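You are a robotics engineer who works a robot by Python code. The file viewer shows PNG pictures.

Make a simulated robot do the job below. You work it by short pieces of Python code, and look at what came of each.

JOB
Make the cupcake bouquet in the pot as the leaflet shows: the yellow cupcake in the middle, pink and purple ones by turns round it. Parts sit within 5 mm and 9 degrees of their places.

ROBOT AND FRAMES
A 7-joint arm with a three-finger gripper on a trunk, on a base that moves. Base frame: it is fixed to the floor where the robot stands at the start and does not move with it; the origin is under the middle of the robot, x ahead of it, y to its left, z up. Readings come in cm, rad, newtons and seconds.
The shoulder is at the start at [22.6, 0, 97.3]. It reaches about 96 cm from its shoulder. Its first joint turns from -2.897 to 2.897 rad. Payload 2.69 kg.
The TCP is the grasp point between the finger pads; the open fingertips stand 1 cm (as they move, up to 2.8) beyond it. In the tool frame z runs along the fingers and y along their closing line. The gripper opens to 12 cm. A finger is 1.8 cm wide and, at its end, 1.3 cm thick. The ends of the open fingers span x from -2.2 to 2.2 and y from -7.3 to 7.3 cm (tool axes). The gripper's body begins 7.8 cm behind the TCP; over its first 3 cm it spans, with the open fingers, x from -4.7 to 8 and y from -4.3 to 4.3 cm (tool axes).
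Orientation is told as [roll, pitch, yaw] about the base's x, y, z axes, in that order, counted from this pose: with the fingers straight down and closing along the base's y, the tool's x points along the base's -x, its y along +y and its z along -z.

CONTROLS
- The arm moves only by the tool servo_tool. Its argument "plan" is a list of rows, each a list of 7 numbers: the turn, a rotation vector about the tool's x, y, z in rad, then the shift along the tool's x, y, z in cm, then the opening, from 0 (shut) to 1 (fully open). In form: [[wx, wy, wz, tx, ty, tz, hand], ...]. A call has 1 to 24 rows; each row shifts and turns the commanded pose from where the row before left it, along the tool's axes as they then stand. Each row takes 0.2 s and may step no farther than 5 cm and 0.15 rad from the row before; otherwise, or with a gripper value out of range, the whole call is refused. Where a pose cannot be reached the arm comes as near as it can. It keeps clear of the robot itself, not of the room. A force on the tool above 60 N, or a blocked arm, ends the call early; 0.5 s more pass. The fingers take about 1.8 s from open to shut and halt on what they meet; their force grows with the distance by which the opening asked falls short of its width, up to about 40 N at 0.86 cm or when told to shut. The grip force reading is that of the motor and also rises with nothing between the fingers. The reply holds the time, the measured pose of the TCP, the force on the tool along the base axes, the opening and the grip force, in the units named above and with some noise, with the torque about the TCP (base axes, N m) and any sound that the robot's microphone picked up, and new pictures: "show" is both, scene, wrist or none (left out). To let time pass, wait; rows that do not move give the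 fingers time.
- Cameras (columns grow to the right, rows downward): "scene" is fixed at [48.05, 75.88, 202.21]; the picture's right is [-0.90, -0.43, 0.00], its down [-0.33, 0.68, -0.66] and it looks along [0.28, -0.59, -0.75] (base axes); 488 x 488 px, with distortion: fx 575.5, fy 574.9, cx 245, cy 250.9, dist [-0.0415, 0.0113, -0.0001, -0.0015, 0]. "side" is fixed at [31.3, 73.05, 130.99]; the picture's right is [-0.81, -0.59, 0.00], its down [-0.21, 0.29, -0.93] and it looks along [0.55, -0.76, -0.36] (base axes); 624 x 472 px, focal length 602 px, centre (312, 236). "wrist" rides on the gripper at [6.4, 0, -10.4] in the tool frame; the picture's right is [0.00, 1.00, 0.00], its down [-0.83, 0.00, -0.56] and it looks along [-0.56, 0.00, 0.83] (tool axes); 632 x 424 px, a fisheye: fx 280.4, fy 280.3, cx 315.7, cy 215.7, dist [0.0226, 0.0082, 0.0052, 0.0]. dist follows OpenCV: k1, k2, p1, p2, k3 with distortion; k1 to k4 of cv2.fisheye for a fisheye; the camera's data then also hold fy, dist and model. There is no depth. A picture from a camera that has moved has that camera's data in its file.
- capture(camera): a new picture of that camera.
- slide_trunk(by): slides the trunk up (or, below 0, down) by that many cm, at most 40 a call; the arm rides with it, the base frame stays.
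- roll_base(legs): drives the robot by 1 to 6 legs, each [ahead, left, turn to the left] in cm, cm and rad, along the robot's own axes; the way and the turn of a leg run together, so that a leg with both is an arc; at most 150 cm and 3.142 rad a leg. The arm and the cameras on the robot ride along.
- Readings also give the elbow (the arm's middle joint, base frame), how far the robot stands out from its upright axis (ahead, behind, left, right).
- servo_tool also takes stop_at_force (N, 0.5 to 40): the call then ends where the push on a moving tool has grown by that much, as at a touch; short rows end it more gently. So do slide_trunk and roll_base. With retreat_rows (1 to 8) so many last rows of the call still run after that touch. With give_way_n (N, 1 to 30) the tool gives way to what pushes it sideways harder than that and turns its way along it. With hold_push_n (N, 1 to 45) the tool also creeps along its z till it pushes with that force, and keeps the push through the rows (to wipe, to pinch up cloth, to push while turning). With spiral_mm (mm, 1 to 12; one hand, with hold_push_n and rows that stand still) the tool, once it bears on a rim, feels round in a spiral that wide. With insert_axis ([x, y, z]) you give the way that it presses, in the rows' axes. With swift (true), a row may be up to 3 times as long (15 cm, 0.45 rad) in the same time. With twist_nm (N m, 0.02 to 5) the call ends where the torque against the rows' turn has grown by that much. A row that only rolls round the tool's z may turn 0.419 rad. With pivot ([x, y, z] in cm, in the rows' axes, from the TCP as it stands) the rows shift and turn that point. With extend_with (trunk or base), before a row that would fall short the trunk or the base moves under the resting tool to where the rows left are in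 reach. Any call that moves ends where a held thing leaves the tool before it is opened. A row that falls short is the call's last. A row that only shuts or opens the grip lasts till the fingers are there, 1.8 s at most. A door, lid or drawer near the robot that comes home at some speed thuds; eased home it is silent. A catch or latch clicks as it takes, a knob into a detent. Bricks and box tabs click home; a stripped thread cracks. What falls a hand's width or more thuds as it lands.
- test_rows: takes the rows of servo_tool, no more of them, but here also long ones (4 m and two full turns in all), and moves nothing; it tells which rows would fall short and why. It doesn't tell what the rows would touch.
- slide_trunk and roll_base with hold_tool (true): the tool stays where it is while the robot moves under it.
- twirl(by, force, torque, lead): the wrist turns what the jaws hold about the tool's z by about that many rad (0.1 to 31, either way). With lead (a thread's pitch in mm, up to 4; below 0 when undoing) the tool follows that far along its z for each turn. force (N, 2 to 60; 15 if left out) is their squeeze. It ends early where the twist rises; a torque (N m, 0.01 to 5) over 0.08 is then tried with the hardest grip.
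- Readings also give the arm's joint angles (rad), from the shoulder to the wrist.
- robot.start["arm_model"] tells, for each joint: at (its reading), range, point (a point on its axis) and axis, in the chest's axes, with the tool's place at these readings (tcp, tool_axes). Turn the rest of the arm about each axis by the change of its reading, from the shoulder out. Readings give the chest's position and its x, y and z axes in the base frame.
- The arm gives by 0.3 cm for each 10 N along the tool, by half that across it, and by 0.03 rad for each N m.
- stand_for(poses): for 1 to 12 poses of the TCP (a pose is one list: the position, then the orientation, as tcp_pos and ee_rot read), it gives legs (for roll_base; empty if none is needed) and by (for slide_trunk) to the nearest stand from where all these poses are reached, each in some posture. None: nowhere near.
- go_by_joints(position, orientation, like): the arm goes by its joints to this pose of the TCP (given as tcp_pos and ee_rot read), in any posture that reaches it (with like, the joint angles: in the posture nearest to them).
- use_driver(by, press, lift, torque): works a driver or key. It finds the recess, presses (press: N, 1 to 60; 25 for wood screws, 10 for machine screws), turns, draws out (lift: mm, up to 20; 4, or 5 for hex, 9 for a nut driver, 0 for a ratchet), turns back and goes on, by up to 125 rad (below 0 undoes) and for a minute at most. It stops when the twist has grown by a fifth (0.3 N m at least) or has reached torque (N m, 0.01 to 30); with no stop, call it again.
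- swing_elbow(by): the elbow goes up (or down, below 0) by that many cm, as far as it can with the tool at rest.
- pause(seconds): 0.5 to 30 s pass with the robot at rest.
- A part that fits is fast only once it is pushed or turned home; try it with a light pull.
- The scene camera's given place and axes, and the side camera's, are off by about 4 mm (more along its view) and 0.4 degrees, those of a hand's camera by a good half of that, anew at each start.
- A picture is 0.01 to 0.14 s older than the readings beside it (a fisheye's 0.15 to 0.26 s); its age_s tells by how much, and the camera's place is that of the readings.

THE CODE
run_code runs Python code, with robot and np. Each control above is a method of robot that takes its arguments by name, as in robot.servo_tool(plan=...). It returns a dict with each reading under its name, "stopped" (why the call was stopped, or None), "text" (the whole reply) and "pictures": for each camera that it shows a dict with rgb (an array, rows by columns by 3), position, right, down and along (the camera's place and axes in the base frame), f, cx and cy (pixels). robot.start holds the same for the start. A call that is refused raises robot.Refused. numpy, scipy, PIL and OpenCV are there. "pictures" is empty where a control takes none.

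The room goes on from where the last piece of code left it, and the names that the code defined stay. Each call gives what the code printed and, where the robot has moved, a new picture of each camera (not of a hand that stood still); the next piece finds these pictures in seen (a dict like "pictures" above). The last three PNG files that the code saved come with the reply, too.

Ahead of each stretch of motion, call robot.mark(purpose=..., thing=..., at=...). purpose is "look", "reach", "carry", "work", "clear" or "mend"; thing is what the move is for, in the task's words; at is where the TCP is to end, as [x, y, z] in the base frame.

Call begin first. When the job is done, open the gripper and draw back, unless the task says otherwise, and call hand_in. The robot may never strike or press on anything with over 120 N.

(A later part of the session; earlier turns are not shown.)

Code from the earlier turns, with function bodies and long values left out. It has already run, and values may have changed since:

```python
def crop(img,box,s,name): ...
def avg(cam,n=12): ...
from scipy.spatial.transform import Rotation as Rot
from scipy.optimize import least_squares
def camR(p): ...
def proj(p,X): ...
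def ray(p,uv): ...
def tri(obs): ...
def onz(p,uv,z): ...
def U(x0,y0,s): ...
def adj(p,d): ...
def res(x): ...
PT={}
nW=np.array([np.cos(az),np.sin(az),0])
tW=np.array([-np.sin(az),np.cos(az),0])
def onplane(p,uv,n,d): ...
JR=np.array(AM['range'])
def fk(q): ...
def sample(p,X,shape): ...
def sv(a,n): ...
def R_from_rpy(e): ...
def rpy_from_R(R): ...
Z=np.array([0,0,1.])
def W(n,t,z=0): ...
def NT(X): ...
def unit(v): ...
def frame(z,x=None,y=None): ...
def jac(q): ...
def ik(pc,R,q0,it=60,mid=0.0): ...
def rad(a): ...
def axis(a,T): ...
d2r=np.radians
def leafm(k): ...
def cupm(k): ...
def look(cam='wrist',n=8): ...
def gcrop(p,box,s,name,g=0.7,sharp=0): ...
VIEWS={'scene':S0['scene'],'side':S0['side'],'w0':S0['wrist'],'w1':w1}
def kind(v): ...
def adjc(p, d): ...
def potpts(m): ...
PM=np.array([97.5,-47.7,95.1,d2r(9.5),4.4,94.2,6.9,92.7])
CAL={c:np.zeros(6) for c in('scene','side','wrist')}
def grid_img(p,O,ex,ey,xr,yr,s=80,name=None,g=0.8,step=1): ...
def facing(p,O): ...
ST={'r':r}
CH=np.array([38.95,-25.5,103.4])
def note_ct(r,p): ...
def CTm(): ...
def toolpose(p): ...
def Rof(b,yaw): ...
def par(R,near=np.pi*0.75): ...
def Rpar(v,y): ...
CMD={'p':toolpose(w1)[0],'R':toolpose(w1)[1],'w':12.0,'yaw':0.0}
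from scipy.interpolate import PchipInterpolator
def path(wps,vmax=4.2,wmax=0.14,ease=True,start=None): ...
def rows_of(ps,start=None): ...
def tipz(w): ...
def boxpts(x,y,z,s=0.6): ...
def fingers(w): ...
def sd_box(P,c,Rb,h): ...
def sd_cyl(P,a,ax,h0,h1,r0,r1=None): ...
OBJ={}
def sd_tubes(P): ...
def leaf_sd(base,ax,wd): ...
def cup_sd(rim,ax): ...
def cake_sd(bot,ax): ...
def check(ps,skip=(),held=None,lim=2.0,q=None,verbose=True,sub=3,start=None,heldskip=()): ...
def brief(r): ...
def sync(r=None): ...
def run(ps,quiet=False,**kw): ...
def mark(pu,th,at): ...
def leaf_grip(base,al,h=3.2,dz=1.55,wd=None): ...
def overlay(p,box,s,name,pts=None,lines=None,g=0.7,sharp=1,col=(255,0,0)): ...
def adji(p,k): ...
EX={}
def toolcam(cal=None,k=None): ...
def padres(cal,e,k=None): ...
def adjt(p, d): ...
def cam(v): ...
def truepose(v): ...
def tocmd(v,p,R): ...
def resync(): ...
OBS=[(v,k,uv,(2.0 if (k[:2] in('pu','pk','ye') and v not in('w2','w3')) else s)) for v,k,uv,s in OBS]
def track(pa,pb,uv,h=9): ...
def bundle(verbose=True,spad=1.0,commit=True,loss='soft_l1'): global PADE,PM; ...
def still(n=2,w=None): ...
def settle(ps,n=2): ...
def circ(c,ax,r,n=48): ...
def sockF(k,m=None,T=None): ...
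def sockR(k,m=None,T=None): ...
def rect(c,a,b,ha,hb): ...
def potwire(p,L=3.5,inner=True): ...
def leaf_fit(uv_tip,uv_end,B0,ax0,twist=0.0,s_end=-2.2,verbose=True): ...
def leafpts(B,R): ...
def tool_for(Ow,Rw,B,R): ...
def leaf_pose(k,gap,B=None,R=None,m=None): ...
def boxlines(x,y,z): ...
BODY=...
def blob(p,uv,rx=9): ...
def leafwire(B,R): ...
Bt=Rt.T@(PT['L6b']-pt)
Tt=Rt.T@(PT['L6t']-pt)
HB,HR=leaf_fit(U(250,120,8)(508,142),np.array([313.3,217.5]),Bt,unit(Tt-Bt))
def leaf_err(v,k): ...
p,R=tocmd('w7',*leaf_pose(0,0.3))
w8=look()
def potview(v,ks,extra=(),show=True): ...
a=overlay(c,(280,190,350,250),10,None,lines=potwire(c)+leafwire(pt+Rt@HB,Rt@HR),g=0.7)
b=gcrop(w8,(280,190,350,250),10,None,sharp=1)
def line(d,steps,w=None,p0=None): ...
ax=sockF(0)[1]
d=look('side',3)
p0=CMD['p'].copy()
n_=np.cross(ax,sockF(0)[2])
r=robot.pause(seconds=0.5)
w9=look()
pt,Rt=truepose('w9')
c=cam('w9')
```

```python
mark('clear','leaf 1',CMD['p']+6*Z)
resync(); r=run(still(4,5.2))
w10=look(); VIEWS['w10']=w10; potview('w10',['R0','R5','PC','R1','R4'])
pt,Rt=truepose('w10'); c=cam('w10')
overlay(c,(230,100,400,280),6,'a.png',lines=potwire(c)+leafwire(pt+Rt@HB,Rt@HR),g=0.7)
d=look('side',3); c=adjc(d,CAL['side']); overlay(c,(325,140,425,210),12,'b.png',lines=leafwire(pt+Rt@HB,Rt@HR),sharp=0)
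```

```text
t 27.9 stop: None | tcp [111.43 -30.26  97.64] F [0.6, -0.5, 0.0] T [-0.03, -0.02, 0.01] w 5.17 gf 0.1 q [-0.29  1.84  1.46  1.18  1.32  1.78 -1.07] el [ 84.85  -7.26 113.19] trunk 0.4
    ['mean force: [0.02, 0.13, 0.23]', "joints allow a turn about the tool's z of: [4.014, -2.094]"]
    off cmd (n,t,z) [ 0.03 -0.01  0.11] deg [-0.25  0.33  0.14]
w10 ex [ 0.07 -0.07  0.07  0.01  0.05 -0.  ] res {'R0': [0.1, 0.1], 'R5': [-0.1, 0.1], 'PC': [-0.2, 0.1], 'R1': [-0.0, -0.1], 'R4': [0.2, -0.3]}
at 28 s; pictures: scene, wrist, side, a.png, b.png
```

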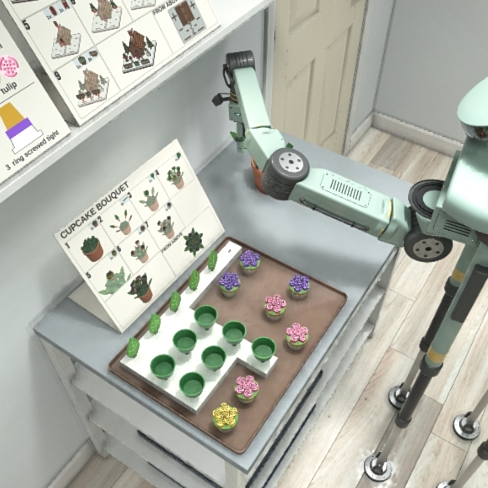

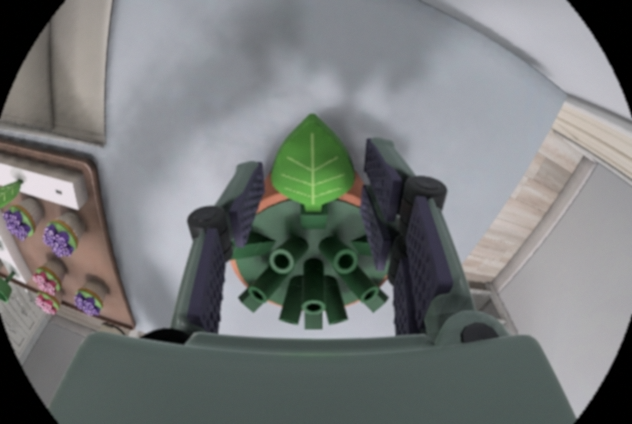

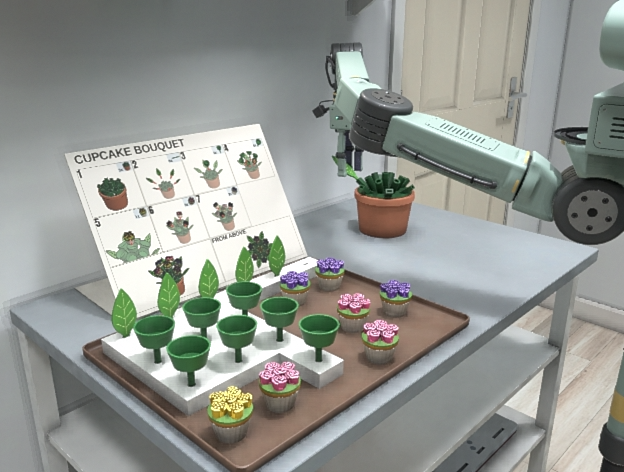

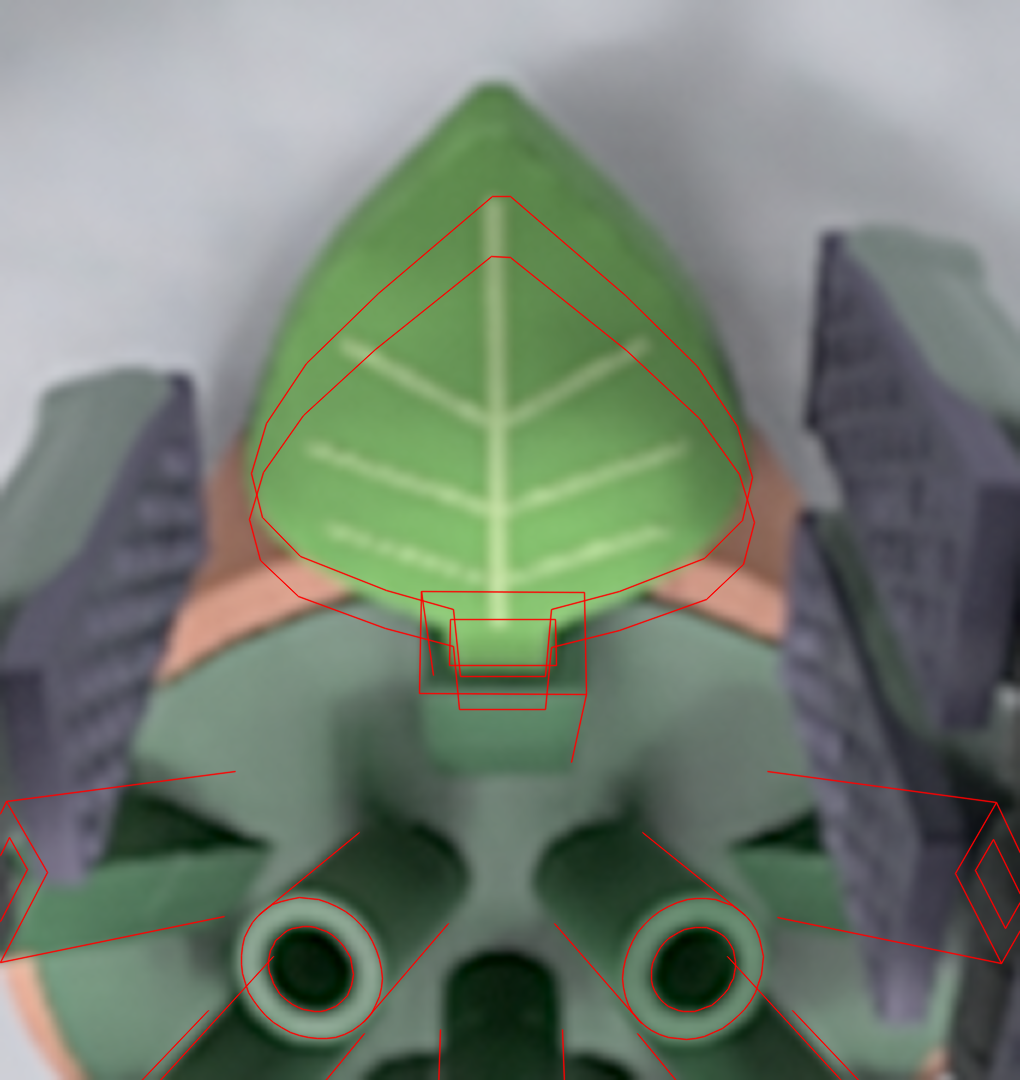

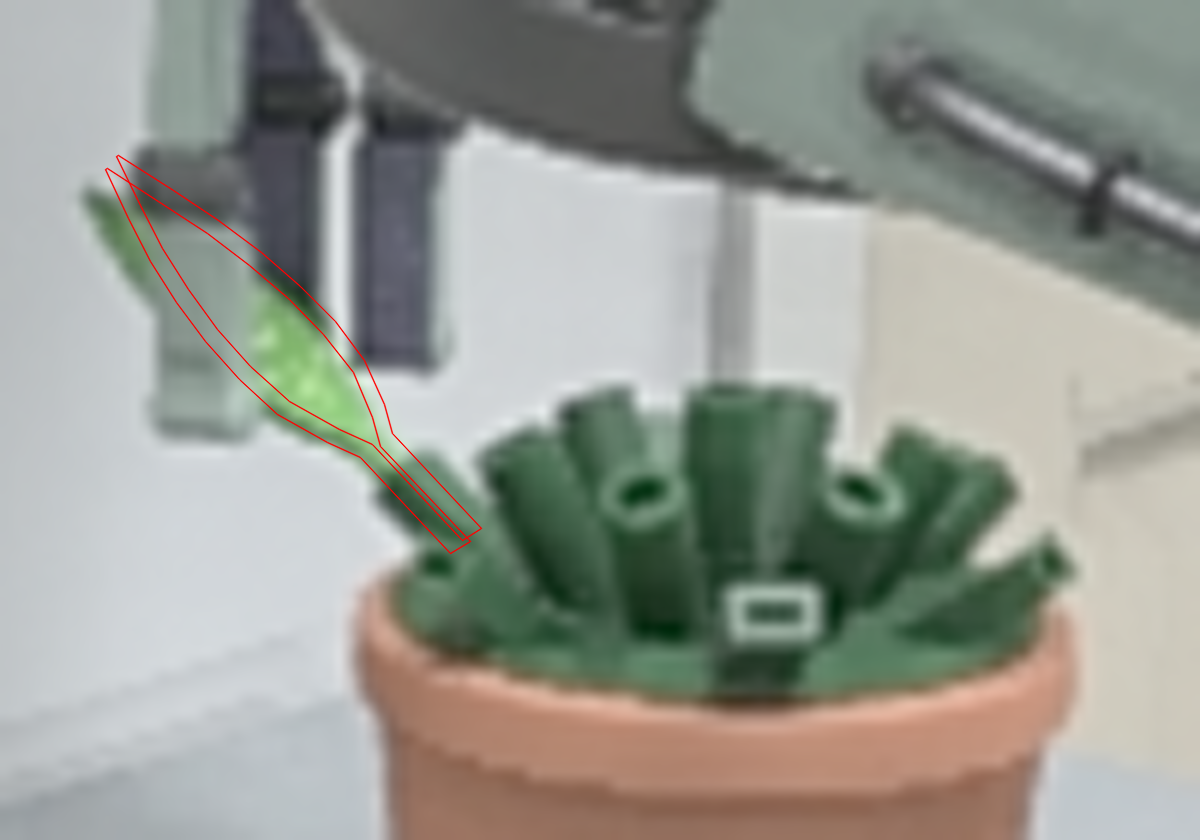

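```python
LT=d2r(50)
u=U(0,130,3.5)
for k,xy,s in [('Gc',(305,389),.6),('r1a',(1018,594),.6),('r1b',(1125,624),.6),('pur1',(1047,685),.7),('r2a',(543,567),.6),('r2b',(523,662),.6),('pur2',(584,636),.7),('L4t',(231,217),.7),('L5t',(579,209),.7),('lfBL',(157,110),.8),('s3',(211,656),.8),('L3t',(18,226),.8),('L4b',(467,318),1),('L3b',(257,310),1),('L2b',(105,304),1.2)]: OBS.append(('w6',k,u(*xy),s))
TIGHT=np.array([.06,.06,.06,.001,.001,.001])
for k,b in potview('w10',['R0','R5','PC','R1','R4'],show=False): pass
for k,b in potview('w8',['R0','R5','PC','R1','R4'],show=False): OBS.append(('w8',k,b,.3))
bundle()
from scipy.ndimage import map_coordinates
def edges(p,uv,nrm,rng=4,img=None):
    I=p['rgb'] if img is None else img; ts=np.arange(-rng-1,rng+1.01,0.25); Q=uv[:,None]+nrm[:,None]*ts[None,:,None]; tg=np.c_[-nrm[:,1],nrm[:,0]]
    V=np.mean([np.stack([map_coordinates(I[...,c],[Q[...,1]+o*tg[:,1,None],Q[...,0]+o*tg[:,0,None]],order=1,mode='nearest') for c in range(I.shape[2])],-1) for o in(-1,0,1)],0)
    G=np.linalg.norm(V[:,8:]-V[:,:-8],axis=-1); tt=ts[4:-4]; i=(G*np.exp(-0.5*(tt/(1.2*rng))**2)).argmax(1); gm=G[np.arange(len(G)),i]
    wgt=np.clip(G-0.6*gm[:,None],0,None)*(np.abs(tt[None]-tt[i][:,None])<=2); d=(wgt*tt).sum(1)/(wgt.sum(1)+1e-9)
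    return d,gm
LS=np.array([.4,1,2,3,4,5,6,7,7.9,8.15]); LW=np.array([.5,1.13,1.8,2.02,1.95,1.72,1.32,.78,.18,0.0]); LWf=PchipInterpolator(LS,LW)
def leaf_outline():
    P=[];N=[]
    for s in list(np.arange(.6,2.3,.2))+list(np.arange(4.2,8.0,.25)):
        for g in(1,-1): P.append([g*LWf(s),s]); N.append(unit([g,-LWf(s,1)]))
    for s in np.arange(-1.8,.1,.3):
        for g in(1,-1): P.append([g*.5,s]); N.append([g,0])
    for y in(-.25,-.12,0,.12,.25): P.append([y,-2.17]); N.append([0,-1])
    return np.array(P),np.array(N,float)
LO,LN=leaf_outline()
def leaf_auto(p,B0,R0_,smin=-9,rngs=(7,4,2.5,2),sb=0.3,verbose=True,sax=0.06):
    tc=toolcam(); x=np.zeros(6); ax0=R0_[:,2]
    mk=lambda x:(B0+x[:3],Rot.from_rotvec(x[3:]).as_matrix()@R0_)
    keep=LO[:,1]>smin; O=LO[keep]; Nn=LN[keep]
    for rng in rngs:
        B,R=mk(x); Pm=np.c_[np.zeros(len(O)),O]; uv=proj(tc,Pm@R.T+B)
        tg=proj(tc,(Pm+0.02*np.c_[np.zeros(len(O)),-Nn[:,1],Nn[:,0]])@R.T+B)-uv; nr=np.c_[-tg[:,1],tg[:,0]]; nr/=np.linalg.norm(nr,axis=1)[:,None]
        nr*=np.sign(((proj(tc,(Pm+0.02*np.c_[np.zeros(len(O)),Nn])@R.T+B)-uv)*nr).sum(1))[:,None]
        Pm[:,0]=0.19*np.sign(((proj(tc,(Pm+[.1,0,0])@R.T+B)-uv)*nr).sum(1)); uv=proj(tc,Pm@R.T+B)
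        d,gm=edges(p,uv,nr,rng); E=uv+nr*d[:,None]; wt=np.clip(gm/35,0,1)*np.where(O[:,1]<-2,2,1)
        def res(x):
            B,R=mk(x); return np.r_[((proj(tc,Pm@R.T+B)-E)*nr).sum(1)*wt/0.6,(x[:3]@ax0)/sax,x[:3]/sb,x[3:]/0.06]
        s=least_squares(res,x,loss='soft_l1',x_scale=[.1,.1,.1,.01,.01,.01]); x=s.x
    B,R=mk(x)
    if verbose: print('leaf in tool',B,'end',B-2.2*R[:,2],'alpha %.1f side %.1f twist %.1f'%(np.degrees(np.arctan2(R[0,2],-R[2,2])),np.degrees(R[1,2]),np.degrees(R[1,0])),'rms %.2f'%np.sqrt(np.mean((s.fun[:len(O)]*.6)**2)))
    return B,R
print(HB-2.2*HR[:,2])
for v in('w5','w6','w7','w8'): leaf_auto(VIEWS[v],HB,HR,smin=-9 if v!='w5' else .5)
for i in range(1,7): print(i,NT(PT[f'L{i}b']),NT(PT[f'L{i}t']))
```

```text
cost 76.6 {'scene': array([-0.01,  0.12,  0.02, -0.11,  0.09, -0.09]), 'side': array([ 0.26,  0.22, -0.  ,  0.49,  0.06, -0.13]), 'wrist': array([ 0.21,  0.25, -0.11,  0.33,  0.03, -0.04])}
wrist sd [0.07 0.11 0.1  0.15 0.09 0.09] pad [ 1.    2.78  4.83  0.22 -0.19  0.07]
  ex w0 [-0.03  0.03 -0.02 -0.01 -0.02 -0.01]
  ex w1 [-0.03 -0.03  0.    0.01 -0.01  0.07]
  ex w2 [ 0.09  0.23 -0.12  0.13 -0.28  1.11]
  ex w3 [ 0.13 -0.06 -0.38  0.03  0.04  0.01]
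  ex w4 [-0.07 -0.03 -0.06  0.01 -0.01 -0.01]
  ex w6 [ 0.05 -0.    0.05  0.    0.01  0.02]
  ex w7 [ 0.01  0.07  0.03 -0.    0.01 -0.02]
  ex w8 [-0.03 -0.   -0.   -0.    0.    0.  ]
pot [ 96.91 -46.57  96.22   8.11   4.1   95.2    6.73  93.71] sd [0.08 0.06 0.09 0.18 0.02 0.09 0.04 0.1 ]
[('scene', 'L1t', (-1.5, 0.2)), ('scene', 'L3t', (-1.5, -0.1)), ('side', 'pur1', (0.1, 1.7)), ('w0', 'pur1', (0.3, 1.5)), ('w0', 'pur2', (1.1, 3.2)), ('w0', 'pk1', (0.6, 2.0)), ('w1', 'pur2', (0.3, 1.7)), ('w2', 'c3', (-1.7, 0.1))]
[-4.16  0.09  5.13]
leaf in tool [-2.43 -0.06  3.71] end [-4.04 -0.12  5.21] alpha 46.8 side 1.5 twist -2.1 rms 0.65
leaf in tool [-2.53  0.06  3.76] end [-4.16  0.06  5.24] alpha 47.6 side 0.0 twist -0.1 rms 0.72
leaf in tool [-2.73  0.07  3.99] end [-4.38  0.06  5.44] alpha 48.7 side 0.2 twist -0.6 rms 0.39
leaf in tool [-2.67  0.07  3.91] end [-4.31  0.06  5.37] alpha 48.3 side 0.2 twist -0.5 rms 0.38
1 [96.76 38.2  84.7 ] [96.27 37.92 92.8 ]
2 [96.86 30.39 84.7 ] [96.35 30.03 92.8 ]
3 [96.81 22.45 84.7 ] [96.44 22.33 92.8 ]
4 [96.79 14.57 84.7 ] [96.4  14.48 92.79]
5 [96.8  6.7 84.7] [96.43  6.71 92.81]
6 [96.78 -1.11 84.7 ] [96.44 -1.13 92.8 ]
at 28 s; pictures: none, as the robot has not moved
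```

```python
def leaf_auto(p,B0,R0_,smin=-9,rngs=(7,4,2.5,2),sb=0.3,verbose=True,sax=0.005):
    tc=toolcam(); x=np.zeros(7); ax0=R0_[:,2]
    mk=lambda x:(B0+x[:3],Rot.from_rotvec(x[3:6]).as_matrix()@R0_)
    keep=LO[:,1]>smin; O=LO[keep]; Nn=LN[keep]
    for rng in rngs:
        B,R=mk(x); Pm=np.c_[np.zeros(len(O)),O]; uv=proj(tc,Pm@R.T+B)
        tg=proj(tc,(Pm+0.02*np.c_[np.zeros(len(O)),-Nn[:,1],Nn[:,0]])@R.T+B)-uv; nr=np.c_[-tg[:,1],tg[:,0]]; nr/=np.linalg.norm(nr,axis=1)[:,None]
        nr*=np.sign(((proj(tc,(Pm+0.02*np.c_[np.zeros(len(O)),Nn])@R.T+B)-uv)*nr).sum(1))[:,None]
        Pm[:,0]=0.19*np.sign(((proj(tc,(Pm+[.1,0,0])@R.T+B)-uv)*nr).sum(1)); uv=proj(tc,Pm@R.T+B)
        d,gm=edges(p,uv,nr,rng); E=uv+nr*d[:,None]; wt=np.clip(gm/35,0,1)*np.where(O[:,1]<-2,2,1)
        def res(x):
            B,R=mk(x); return np.r_[(((proj(tc,Pm@R.T+B)-E)*nr).sum(1)+x[6])*wt/0.6,(x[:3]@ax0)/sax,x[:3]/sb,x[3:6]/0.06,x[6]/1]
        s=least_squares(res,x,loss='huber',f_scale=1.5,x_scale=[.1,.1,.1,.01,.01,.01,1]); x=s.x
    B,R=mk(x)
    if verbose: print('leaf in tool',B,'end',B-2.2*R[:,2],'alpha %.1f side %.1f twist %.1f'%(np.degrees(np.arctan2(R[0,2],-R[2,2])),np.degrees(R[1,2]),np.degrees(R[1,0])),'rms %.2f off %.2f'%(np.sqrt(np.mean((s.fun[:len(O)]*.6)**2)),x[6]))
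    return B,R
for v in('w6','w7','w8','w9'): leaf_auto(VIEWS[v],HB,HR)
ZF=84.7
LB=[W(96.8,38.1+(-1.12-38.1)*i/5,ZF) for i in range(6)]
LAX=unit(Z-0.045*nW)
for i in range(5): OBJ[f'L{i+1}']=leaf_sd(LB[i],LAX,tW)
def leaf_grip(base,al,h=3.15,dz=1.55):
    b=Z*np.cos(al)-nW*np.sin(al); R=frame(-b,x=nW); return base+h*LAX+dz*b+np.array([.15,-.07,0])@R.T,R
def placed_leaf(k):
    c,ax,t=sockF(k,T=LT+d2r(3)); OBJ[f'f{k}']=leaf_sd(c+0.3*ax,ax,t)
placed_leaf(0)
def go_leaf(i,al,up=6.0,via=None,do=True):
    resync(); gp,gR=leaf_grip(LB[i],d2r(al)); p0=CMD['p']; R0c=CMD['R']
    a=p0-up*R0c[:,2]; pre=gp-2.0*gR[:,2]+4.0*Z
    v0,y0=par(R0c,CMD['yaw']); v1,y1=par(gR,np.pi)
    f=0.55; m=(a*(1-f)+pre*f); m[2]=max(a[2],pre[2])+0.5; m=m if via is None else via
    ps=path([(a,R0c,5.6),(m,Rpar(v0*(1-f*.7)+v1*f*.7,y0*(1-f)+y1*f),5.6,y0*(1-f)+y1*f),(pre,gR,5.4,np.pi)],vmax=3.8,wmax=0.13)[:-1]
    ps+=path([(pre,gR,5.4,np.pi),(gp,gR,5.2,np.pi)],vmax=1.7,start=ps[-1]); ps=settle(ps,2)
    q,mn=check(ps,lim=2.0)
    return ps,gp,gR
ps,gp,gR=go_leaf(4,50)
```

```text
leaf in tool [-2.51  0.07  3.67] end [-4.14  0.07  5.14] alpha 47.9 side 0.1 twist -0.2 rms 0.58 off -0.52
leaf in tool [-2.55  0.07  3.63] end [-4.19  0.06  5.09] alpha 48.2 side 0.2 twist -0.5 rms 0.45 off -0.56
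leaf in tool [-2.53  0.07  3.64] end [-4.17  0.07  5.11] alpha 48.0 side 0.2 twist -0.2 rms 0.50 off -0.39
leaf in tool [-2.29  0.08  3.9 ] end [-3.83  0.06  5.47] alpha 44.4 side 0.5 twist 0.1 rms 0.85 off 0.95
22 rows; ikerr 0.00 q_end [-1.77  1.29  1.42  2.29  2.    1.05 -0.39] j7 -1.05 -0.38 elbow z min 94 near: [(('fing', 'f0'), 0.5, 0), (('fing', 'L5'), 0.5, 19), (('fing', 'foam'), 0.8, 19), (('fing', 'L4'), 1.2, 18), (('fing', 'pur1'), 1.5, 19)]
at 28 s; pictures: none, as the robot has not moved
```

```python
mark('reach','leaf 2',gp)
r=run(ps)
def leaf_before(i):
    p=look(n=4); tp,tR=toolpose(p); B0=tR.T@(LB[i]-tp); R0_=frame(tR.T@LAX,y=-tR.T@tW)
    B,R=leaf_auto(p,B0,R0_,smin=.5); print('   expected',B0,'widest at',B+3.15*R[:,2])
    q=dict(toolcam()); q['rgb']=p['rgb']; overlay(q,(220,110,420,260),4,'a.png',lines=leafwire(B,R))
    return B,R
HB,HR=leaf_before(4)
```

```text
t 32.4 stop: None | tcp [95.59  6.94 89.  ] F [-1.0, 1.2, 0.5] T [0.02, -0.03, 0.02] w 5.24 gf 0.0 q [-1.75  1.22  1.37  2.29  2.01  1.12 -0.35] el [44.72 14.71 91.1 ] trunk 0.4
    ['mean force: [0.23, 0.19, -0.26]', "joints allow a turn about the tool's z of: [3.316, -2.967]"]
    off cmd (n,t,z) [0.06 0.2  0.12] deg [ 0.42 -0.18 -0.04]
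leaf in tool [-2.68  0.13  3.63] end [-4.33  0.14  5.09] alpha 48.3 side -0.3 twist 0.0 rms 0.31 off -0.35
   expected [-2.61  0.3   3.7 ] widest at [-0.33  0.11  1.53]
at 32 s; pictures: scene, wrist, side, a.png
```

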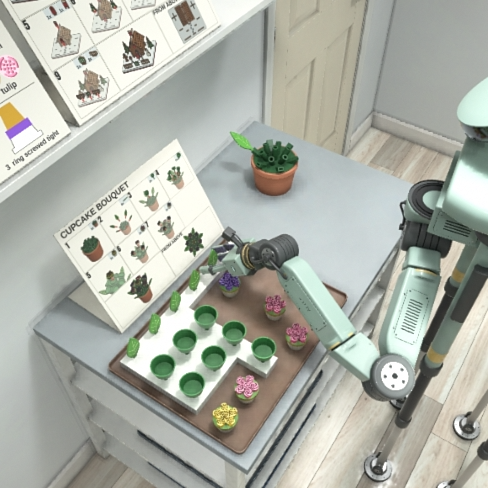

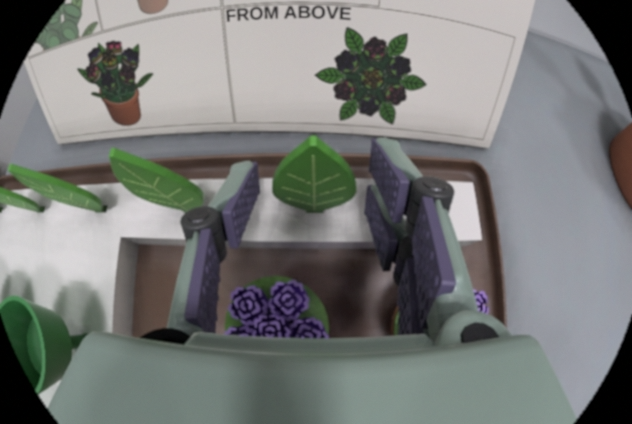

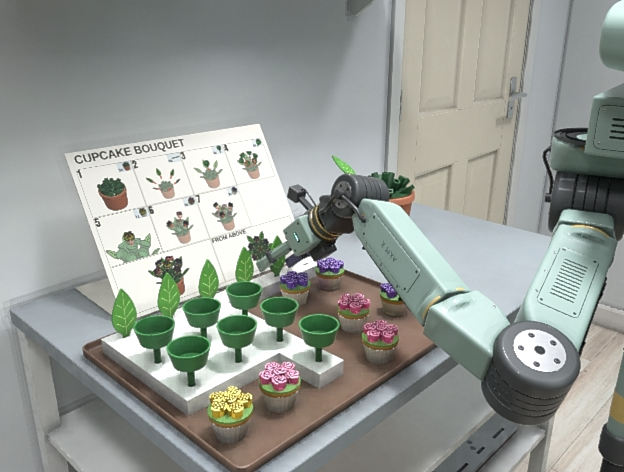

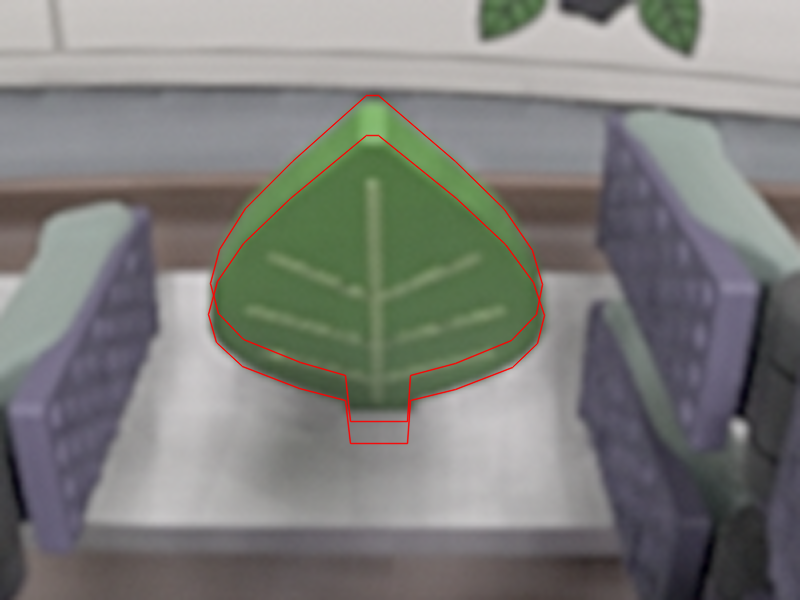

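```python
def check(ps,skip=(),held=None,lim=2.0,q=None,verbose=True,sub=3,start=None,heldskip=()):
    q=np.array(ST['r']['joint angles'] if q is None else q); mn={}; a=start or CMD; worst=0; ez_=[]; qs=[]
    for i,b in enumerate(ps):
        q,e,pts=ik(b['p']-CH,b['R'],q,mid=0.01); worst=max(worst,e); pts=pts+CH; ez_.append(pts[3][2]); qs.append(q)
        arm=np.vstack([np.linspace(pts[1],pts[3],6),np.linspace(pts[3],pts[5],8)])
        for s in np.arange(1,sub+1)/sub:
            p=a['p']+(b['p']-a['p'])*s; R=a['R']@Rot.from_rotvec(s*Rot.from_matrix(a['R'].T@b['R']).as_rotvec()).as_matrix()
            parts={'fing':(fingers(a['w']+(b['w']-a['w'])*s)@R.T+p,0),'body':(BODY@R.T+p,0),'arm':(arm,6.0),'elb':(pts[3:4],8.5)}
            if held is not None: parts['held']=(held@R.T+p,0)
            for nm,(P,rr) in parts.items():
                for k,f in OBJ.items():
                    if k in skip or (nm=='held' and k in heldskip): continue
                    d=f(P).min()-rr
                    if d<mn.get((nm,k),(99,))[0]: mn[(nm,k)]=(d,i)
        a=b
    qs=np.array(qs); marg=np.minimum(qs-JR[:,0],JR[:,1]-qs).min(0)
    if verbose: print(len(ps),'rows; ikerr %.2f'%worst,'q_end',q,'margin',marg,'elbow z min %.0f'%min(ez_),'near:',[(k[0]+'-'+k[1],round(float(v[0]),1),v[1]) for k,v in sorted(mn.items(),key=lambda x:x[1][0]) if v[0]<lim])
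    mn['ik']=(0.3-worst,0)
    return q,mn
def ok(mn,lim=0.3,allow=()):
    bad=[(k,v) for k,v in mn.items() if v[0]<(lim if k!='ik' else 0) and k not in allow and k[1] not in allow]
    if bad: print('NOT OK',bad)
    return not bad
def take_leaf(i,k,name):
    global HB,HR
    resync(); run(still(2,3.35),quiet=True); OBJ.pop(f'L{i+1}',None)
    r=ST['r']; print('grip',r['grip_width'],r['grip_force']); assert 3.7<r['grip_width']<4.05
    mark('carry',name,leaf_pose(k,-1.9)[0])
    r=run(path([(CMD['p']+3.2*Z,CMD['R'],CMD['w'])],vmax=1.0,ease=False),stop_at_force=8,quiet=True); assert not r['stopped']
    p=look(n=4); HB,HR=leaf_auto(p,HB,HR)
def carry_leaf(k,yaw,vias,gap=0.7,over=None):
    resync(); p1,R1=leaf_pose(k,gap); c,ax,t=sockF(k)
    v0,y0=par(CMD['R'],CMD['yaw']); v1,y1=par(R1,yaw); wps=[]
    for P,f in vias: wps.append((P,Rpar(v0*(1-f)+v1*f,y0*(1-f)+y1*f),CMD['w'],y0*(1-f)+y1*f))
    wps+=[(p1+(1.2*ax+1.2*Z if over is None else over),R1,CMD['w'],y1),(p1,R1,CMD['w'],y1)]
    ps=settle(path(wps,vmax=3.4,wmax=0.125),3); q,mn=check(ps,held=leafpts(HB,HR),lim=2.5); return ps,mn
take_leaf(4,5,'leaf 2')
print(NT(leaf_pose(5,.7)[0]))
ps,mn=carry_leaf(5,d2r(128),[(W(96.5,1,97),0.1),(W(101,-18,106),0.55),(W(107,-34,106),0.9)])
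```

```text
grip 3.86 19.7
leaf in tool [-2.73  0.15  3.57] end [-4.41  0.17  4.99] alpha 49.9 side -0.7 twist -2.4 rms 1.18 off -0.48
[110.77 -41.09  99.14]
22 rows; ikerr 0.00 q_end [-0.05  1.89  1.52  1.07  1.35  1.77 -0.16] margin [1.18 0.19 1.04 0.25 0.93 0.17 2.4 ] elbow z min 95 near: [('held-tubes', 0.7, 18), ('held-foam', 1.3, 0), ('held-pot', 2.2, 18)]
at 35 s; pictures: scene, wrist, side
```

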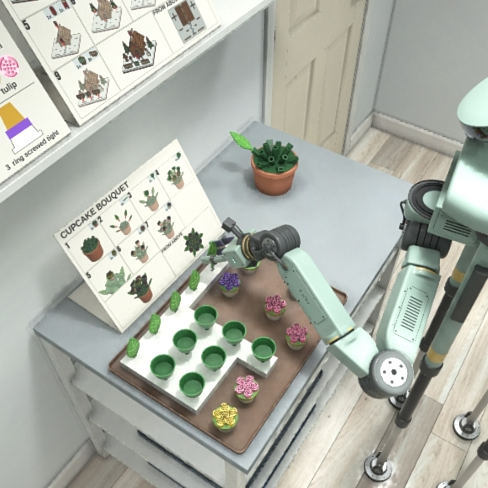

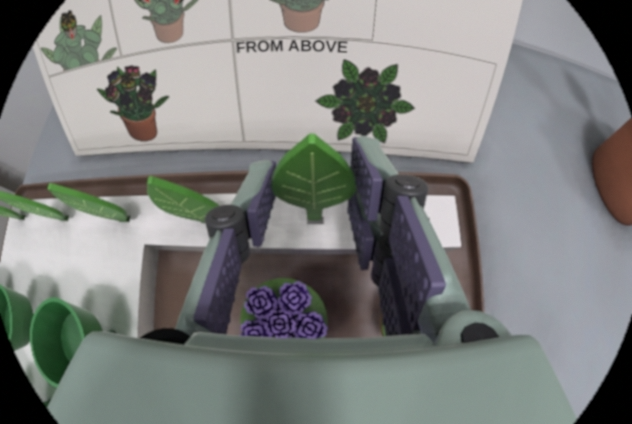

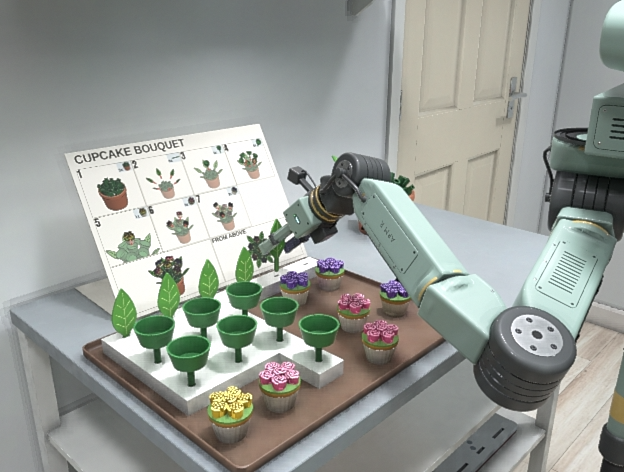

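```python
NV=[10]
def newview(pre='w',cam_='wrist',n=6):
    NV[0]+=1; v=f'{pre}{NV[0]}'; VIEWS[v]=look(cam_,n); return v
def ringsee(k): return [f'R{k}',f'R{(k-1)%6}','PC',f'R{(k+1)%6}',f'R{(k-2)%6}']
def leaf_err(v,k):
    pt,Rt=truepose(v); c,ax,t=sockF(k); E=pt+Rt@(HB-2.2*HR[:,2]); n=np.cross(ax,t); a=Rt@HR[:,2]
    e=((E-c)@ax,(E-c)@t,(E-c)@n,57.3*a@t,57.3*a@n,57.3*(Rt@HR[:,1])@n)
    print('end: gap %.2f, side %.2f, normal %.2f; tilt side %.1f normal %.1f twist %.1f'%e); return e
def at_socket(k,fit=True,ks=None):
    global HB,HR
    v=newview(); potview(v,ks or ringsee(k))
    if fit: HB,HR=leaf_auto(VIEWS[v],HB,HR)
    e=leaf_err(v,k); pt,Rt=truepose(v); c=cam(v); ls=potwire(c,L=2)+leafwire(pt+Rt@HB,Rt@HR)
    u0=proj(toolcam(),HB-2.2*HR[:,2])[0].round().astype(int); box=(u0[0]-35,u0[1]-30,u0[0]+35,u0[1]+25)
    a=overlay(c,(215,115,415,345),3,None,lines=ls,g=0.65); b=np.vstack([overlay(c,box,8,None,lines=ls,g=0.7),gcrop(c,box,8,None,sharp=1)])
    H=max(a.shape[0],b.shape[0]); sv(np.hstack([np.pad(x,((0,H-x.shape[0]),(0,0),(0,0))) for x in(a,b)]),'a.png'); return v,e
ps,mn=carry_leaf(5,d2r(128),[(W(96.5,1,97),0.1),(W(101,-18,106),0.55),(W(107,-34,106),0.9)],gap=0.8)
if ok(mn): r=run(ps); v,e=at_socket(5)
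```

```text
22 rows; ikerr 0.00 q_end [-0.04  1.89  1.53  1.06  1.35  1.77 -0.16] margin [1.18 0.19 1.04 0.25 0.93 0.17 2.4 ] elbow z min 95 near: [('held-tubes', 0.8, 18), ('held-foam', 1.3, 0), ('held-pot', 2.3, 18)]
t 39.7 stop: None | tcp [110.7  -41.12  99.25] F [-0.4, 1.0, -0.3] T [0.02, 0.01, 0.01] w 3.86 gf 19.3 q [-0.05  1.89  1.5   1.08  1.37  1.78 -0.17] el [ 86.55 -15.59 114.36] trunk 0.4
    ['mean force: [-0.45, -0.24, -0.29]', "joints allow a turn about the tool's z of: [3.142, -2.967]"]
    off cmd (n,t,z) [-0.07  0.14  0.19] deg [-0.07 -0.19 -0.09]
w11 ex [ 0.14  0.01  0.14 -0.01  0.07  0.01] res {'R5': [0.0, 0.1], 'R4': [-0.0, 0.2], 'PC': [0.0, -0.0], 'R0': [-0.1, -0.2], 'R3': [0.1, -0.2]}
leaf in tool [-2.69  0.12  3.62] end [-4.36  0.14  5.06] alpha 49.2 side -0.5 twist -1.5 rms 0.55 off -0.35
end: gap 0.83, side 0.09, normal -0.08; tilt side -0.3 normal 1.0 twist -0.9
at 40 s; pictures: scene, wrist, side, a.png
```

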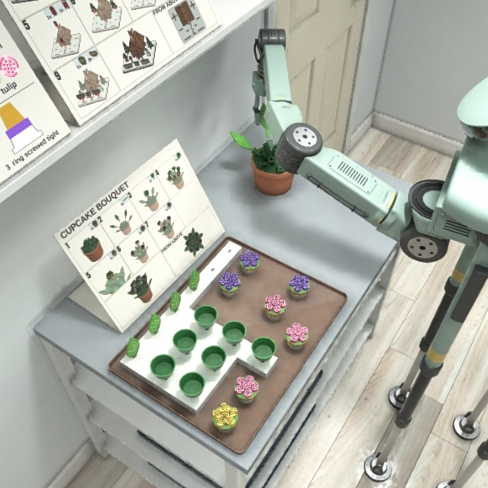

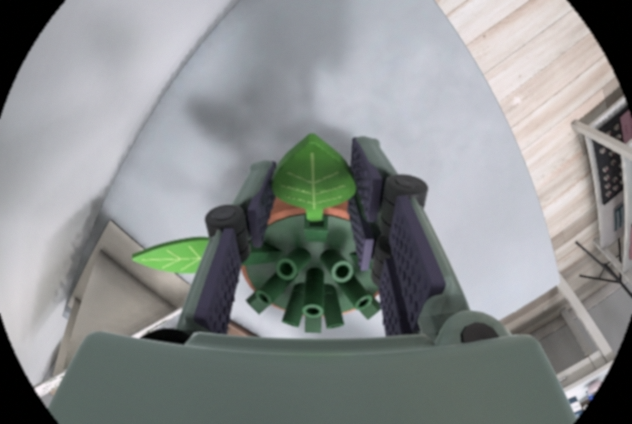

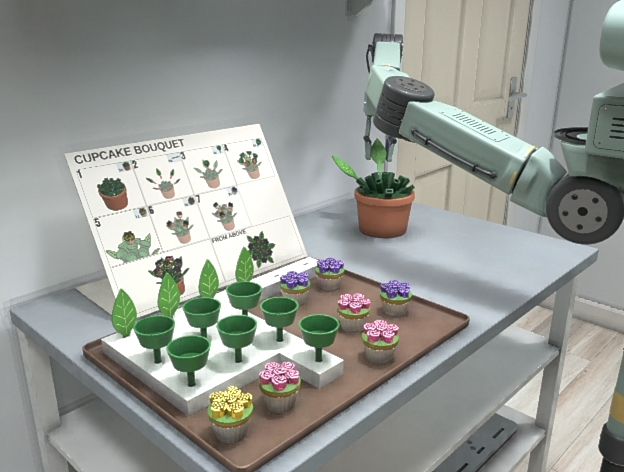

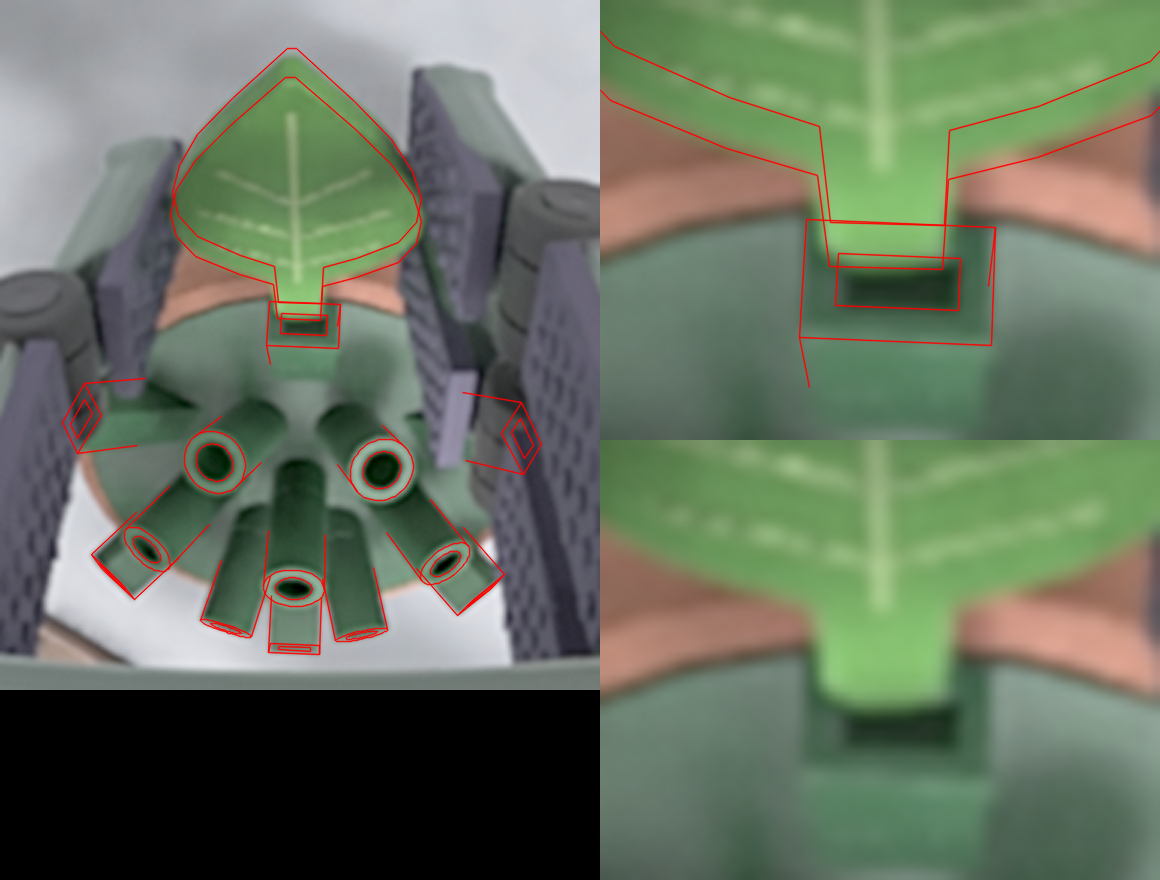

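```python
def insert_leaf(k,v,e,name,depth=2.0,ks=None):
    if max(abs(e[1]),abs(e[2]))>0.06 or max(np.abs(e[3:]))>1.0:
        p,R=tocmd(v,*leaf_pose(k,0.3)); resync(); run(settle(path([(p,R,CMD['w'])],vmax=0.35,wmax=0.02,ease=False),2),quiet=True)
        v,e=at_socket(k,fit=False,ks=ks)
        if max(abs(e[1]),abs(e[2]))>0.16: print('still off'); return False
    resync(); gaps=[g for g in [.45,.3] if g<e[0]-0.1]+[.15,0.03,-.1,-.25,-.45,-.7,-.95,-1.2,-1.42,-1.6]+list(np.arange(-1.72,-depth-0.11,-0.1))
    ps=[]
    for g in gaps:
        p,R=tocmd(v,*leaf_pose(k,g)); ps.append(dict(p=p,R=R,w=CMD['w'],yaw=CMD['yaw']))
    r=run(ps,stop_at_force=2.5,quiet=True)
    r=robot.pause(seconds=0.5); ST['r']=r; print('force',r['text'].split('mean force:')[1][:24])
    v,e=at_socket(k,fit=False,ks=ks); return e[0]<-1.7
print(insert_leaf(5,v,e,'leaf 2'))
```

```text
w12 ex [ 0.06 -0.04  0.03  0.    0.05  0.  ] res {'R5': [-0.0, 0.1], 'R4': [-0.1, 0.2], 'PC': [-0.0, 0.0], 'R0': [-0.1, -0.3], 'R3': [0.2, -0.2]}
end: gap 0.35, side 0.01, normal 0.03; tilt side 0.2 normal -0.2 twist -0.3
t 41.9 stop: stopped in row 4: the force on the tool changed by as much as was asked; the commanded pose now lies on the row's line, as far along as the tool got | tcp [110.29 -40.63  98.72] F [0.5, -0.2, 0.5] T [-0.03, 0.01, -0.02] w 3.86 gf 19.7 q [-0.07  1.87  1.5   1.09  1.36  1.79 -0.16] el [ 86.21 -15.19 114.35] trunk 0.5
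    ["joints allow a turn about the tool's z of: [3.142, -2.967]", "stopped in row 4: the force on the tool changed by as much as was asked; the commanded pose now lies on the row's line, as far along as the tool got"]
    off cmd (n,t,z) [ 1.09 -1.14  1.33] deg [-0.29 -0.21 -0.18]
force  [-0.15, -0.05, 0.17]
wr
w13 ex [ 0.13 -0.1   0.03 -0.01  0.04  0.03] res {'R5': [-0.0, 0.0], 'R4': [-0.1, 0.1], 'PC': [0.0, 0.0], 'R0': [-0.1, -0.2], 'R3': [0.2, -0.1]}
end: gap 0.10, side 0.02, normal -0.07; tilt side -0.1 normal 0.4 twist 0.2
False
at 42 s; pictures: scene, wrist, side, a.png
```

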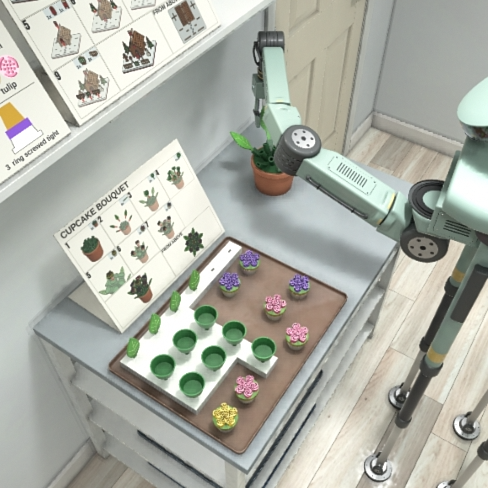

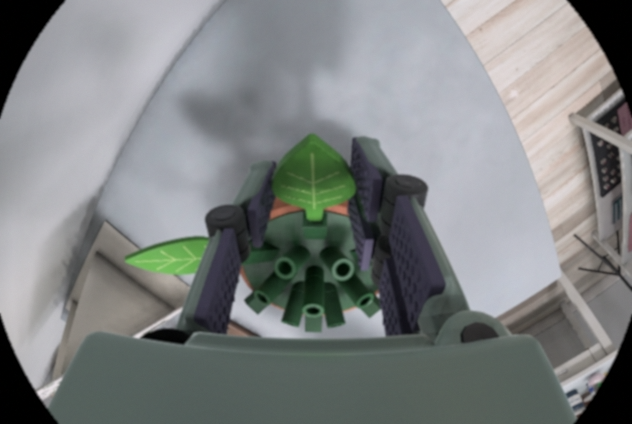

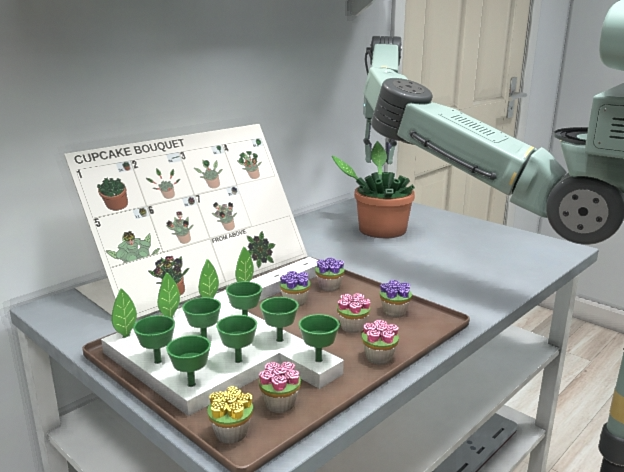

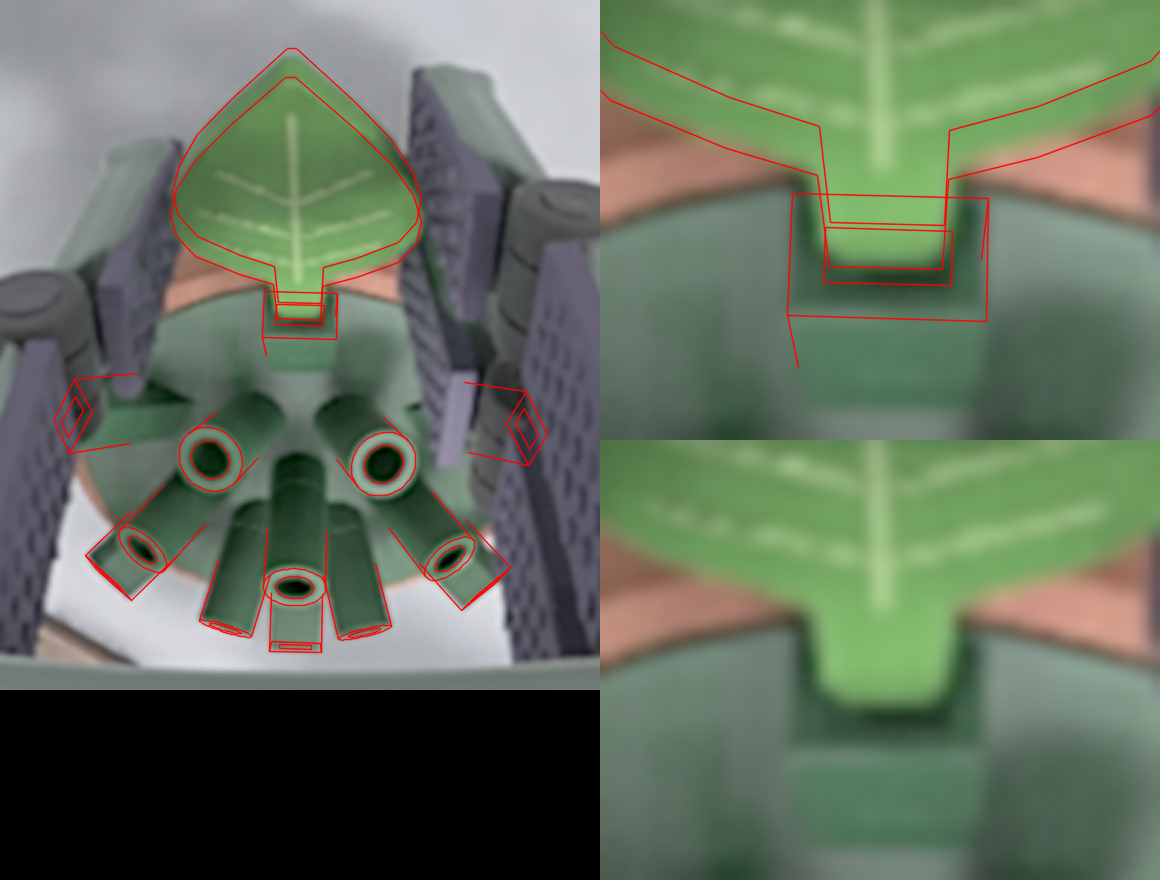

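```python
def leaf_in(k,v,g0,bias=(0,0),depth=2.0,f=2.5,ks=None):
    resync(); c,ax,t=sockF(k); n=np.cross(ax,t)
    gaps=list(g0)+[.02,-.08,-.2,-.4,-.65,-.9,-1.15,-1.4,-1.58]+list(np.arange(-1.7,-depth-0.11,-0.1)); ps=[]
    for g in gaps:
        p,R=leaf_pose(k,g); p,R=tocmd(v,p+bias[0]*t+bias[1]*n,R); ps.append(dict(p=p,R=R,w=CMD['w'],yaw=CMD['yaw']))
    r=run(ps,stop_at_force=f,quiet=True)
    r=robot.pause(seconds=0.5); ST['r']=r; print('force',r['text'].split('mean force:')[1][:24])
    return at_socket(k,fit=False,ks=ks)
v,e=leaf_in(5,'w13',[.14,.12],bias=(0,0.03))
```

```text
t 45.9 stop: stopped in row 15: the force on the tool changed by as much as was asked; the commanded pose now lies on the row's line, as far along as the tool got | tcp [109.22 -39.67  97.67] F [-0.4, -0.1, 0.1] T [0.04, 0.06, 0.01] w 3.86 gf 18.6 q [-0.12  1.86  1.49  1.18  1.35  1.78 -0.2 ] el [ 86.31 -13.35 113.78] trunk 0.5
    ["joints allow a turn about the tool's z of: [3.142, -2.793]", "stopped in row 15: the force on the tool changed by as much as was asked; the commanded pose now lies on the row's line, as far along as the tool got"]
    off cmd (n,t,z) [ 0.24 -0.13  0.24] deg [ 0.33  0.06 -0.21]
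force  [-0.67, 0.4, 0.18]
wris
w14 ex [ 0.16 -0.01  0.03 -0.01  0.04  0.05] res {'R5': [0.0, 0.0], 'R4': [0.1, 0.1], 'PC': [0.0, 0.0], 'R0': [-0.2, -0.2], 'R3': [0.0, -0.1]}
end: gap -1.82, side -0.02, normal 0.07; tilt side -0.0 normal -0.3 twist 0.1
at 46 s; pictures: scene, wrist, side, a.png
```

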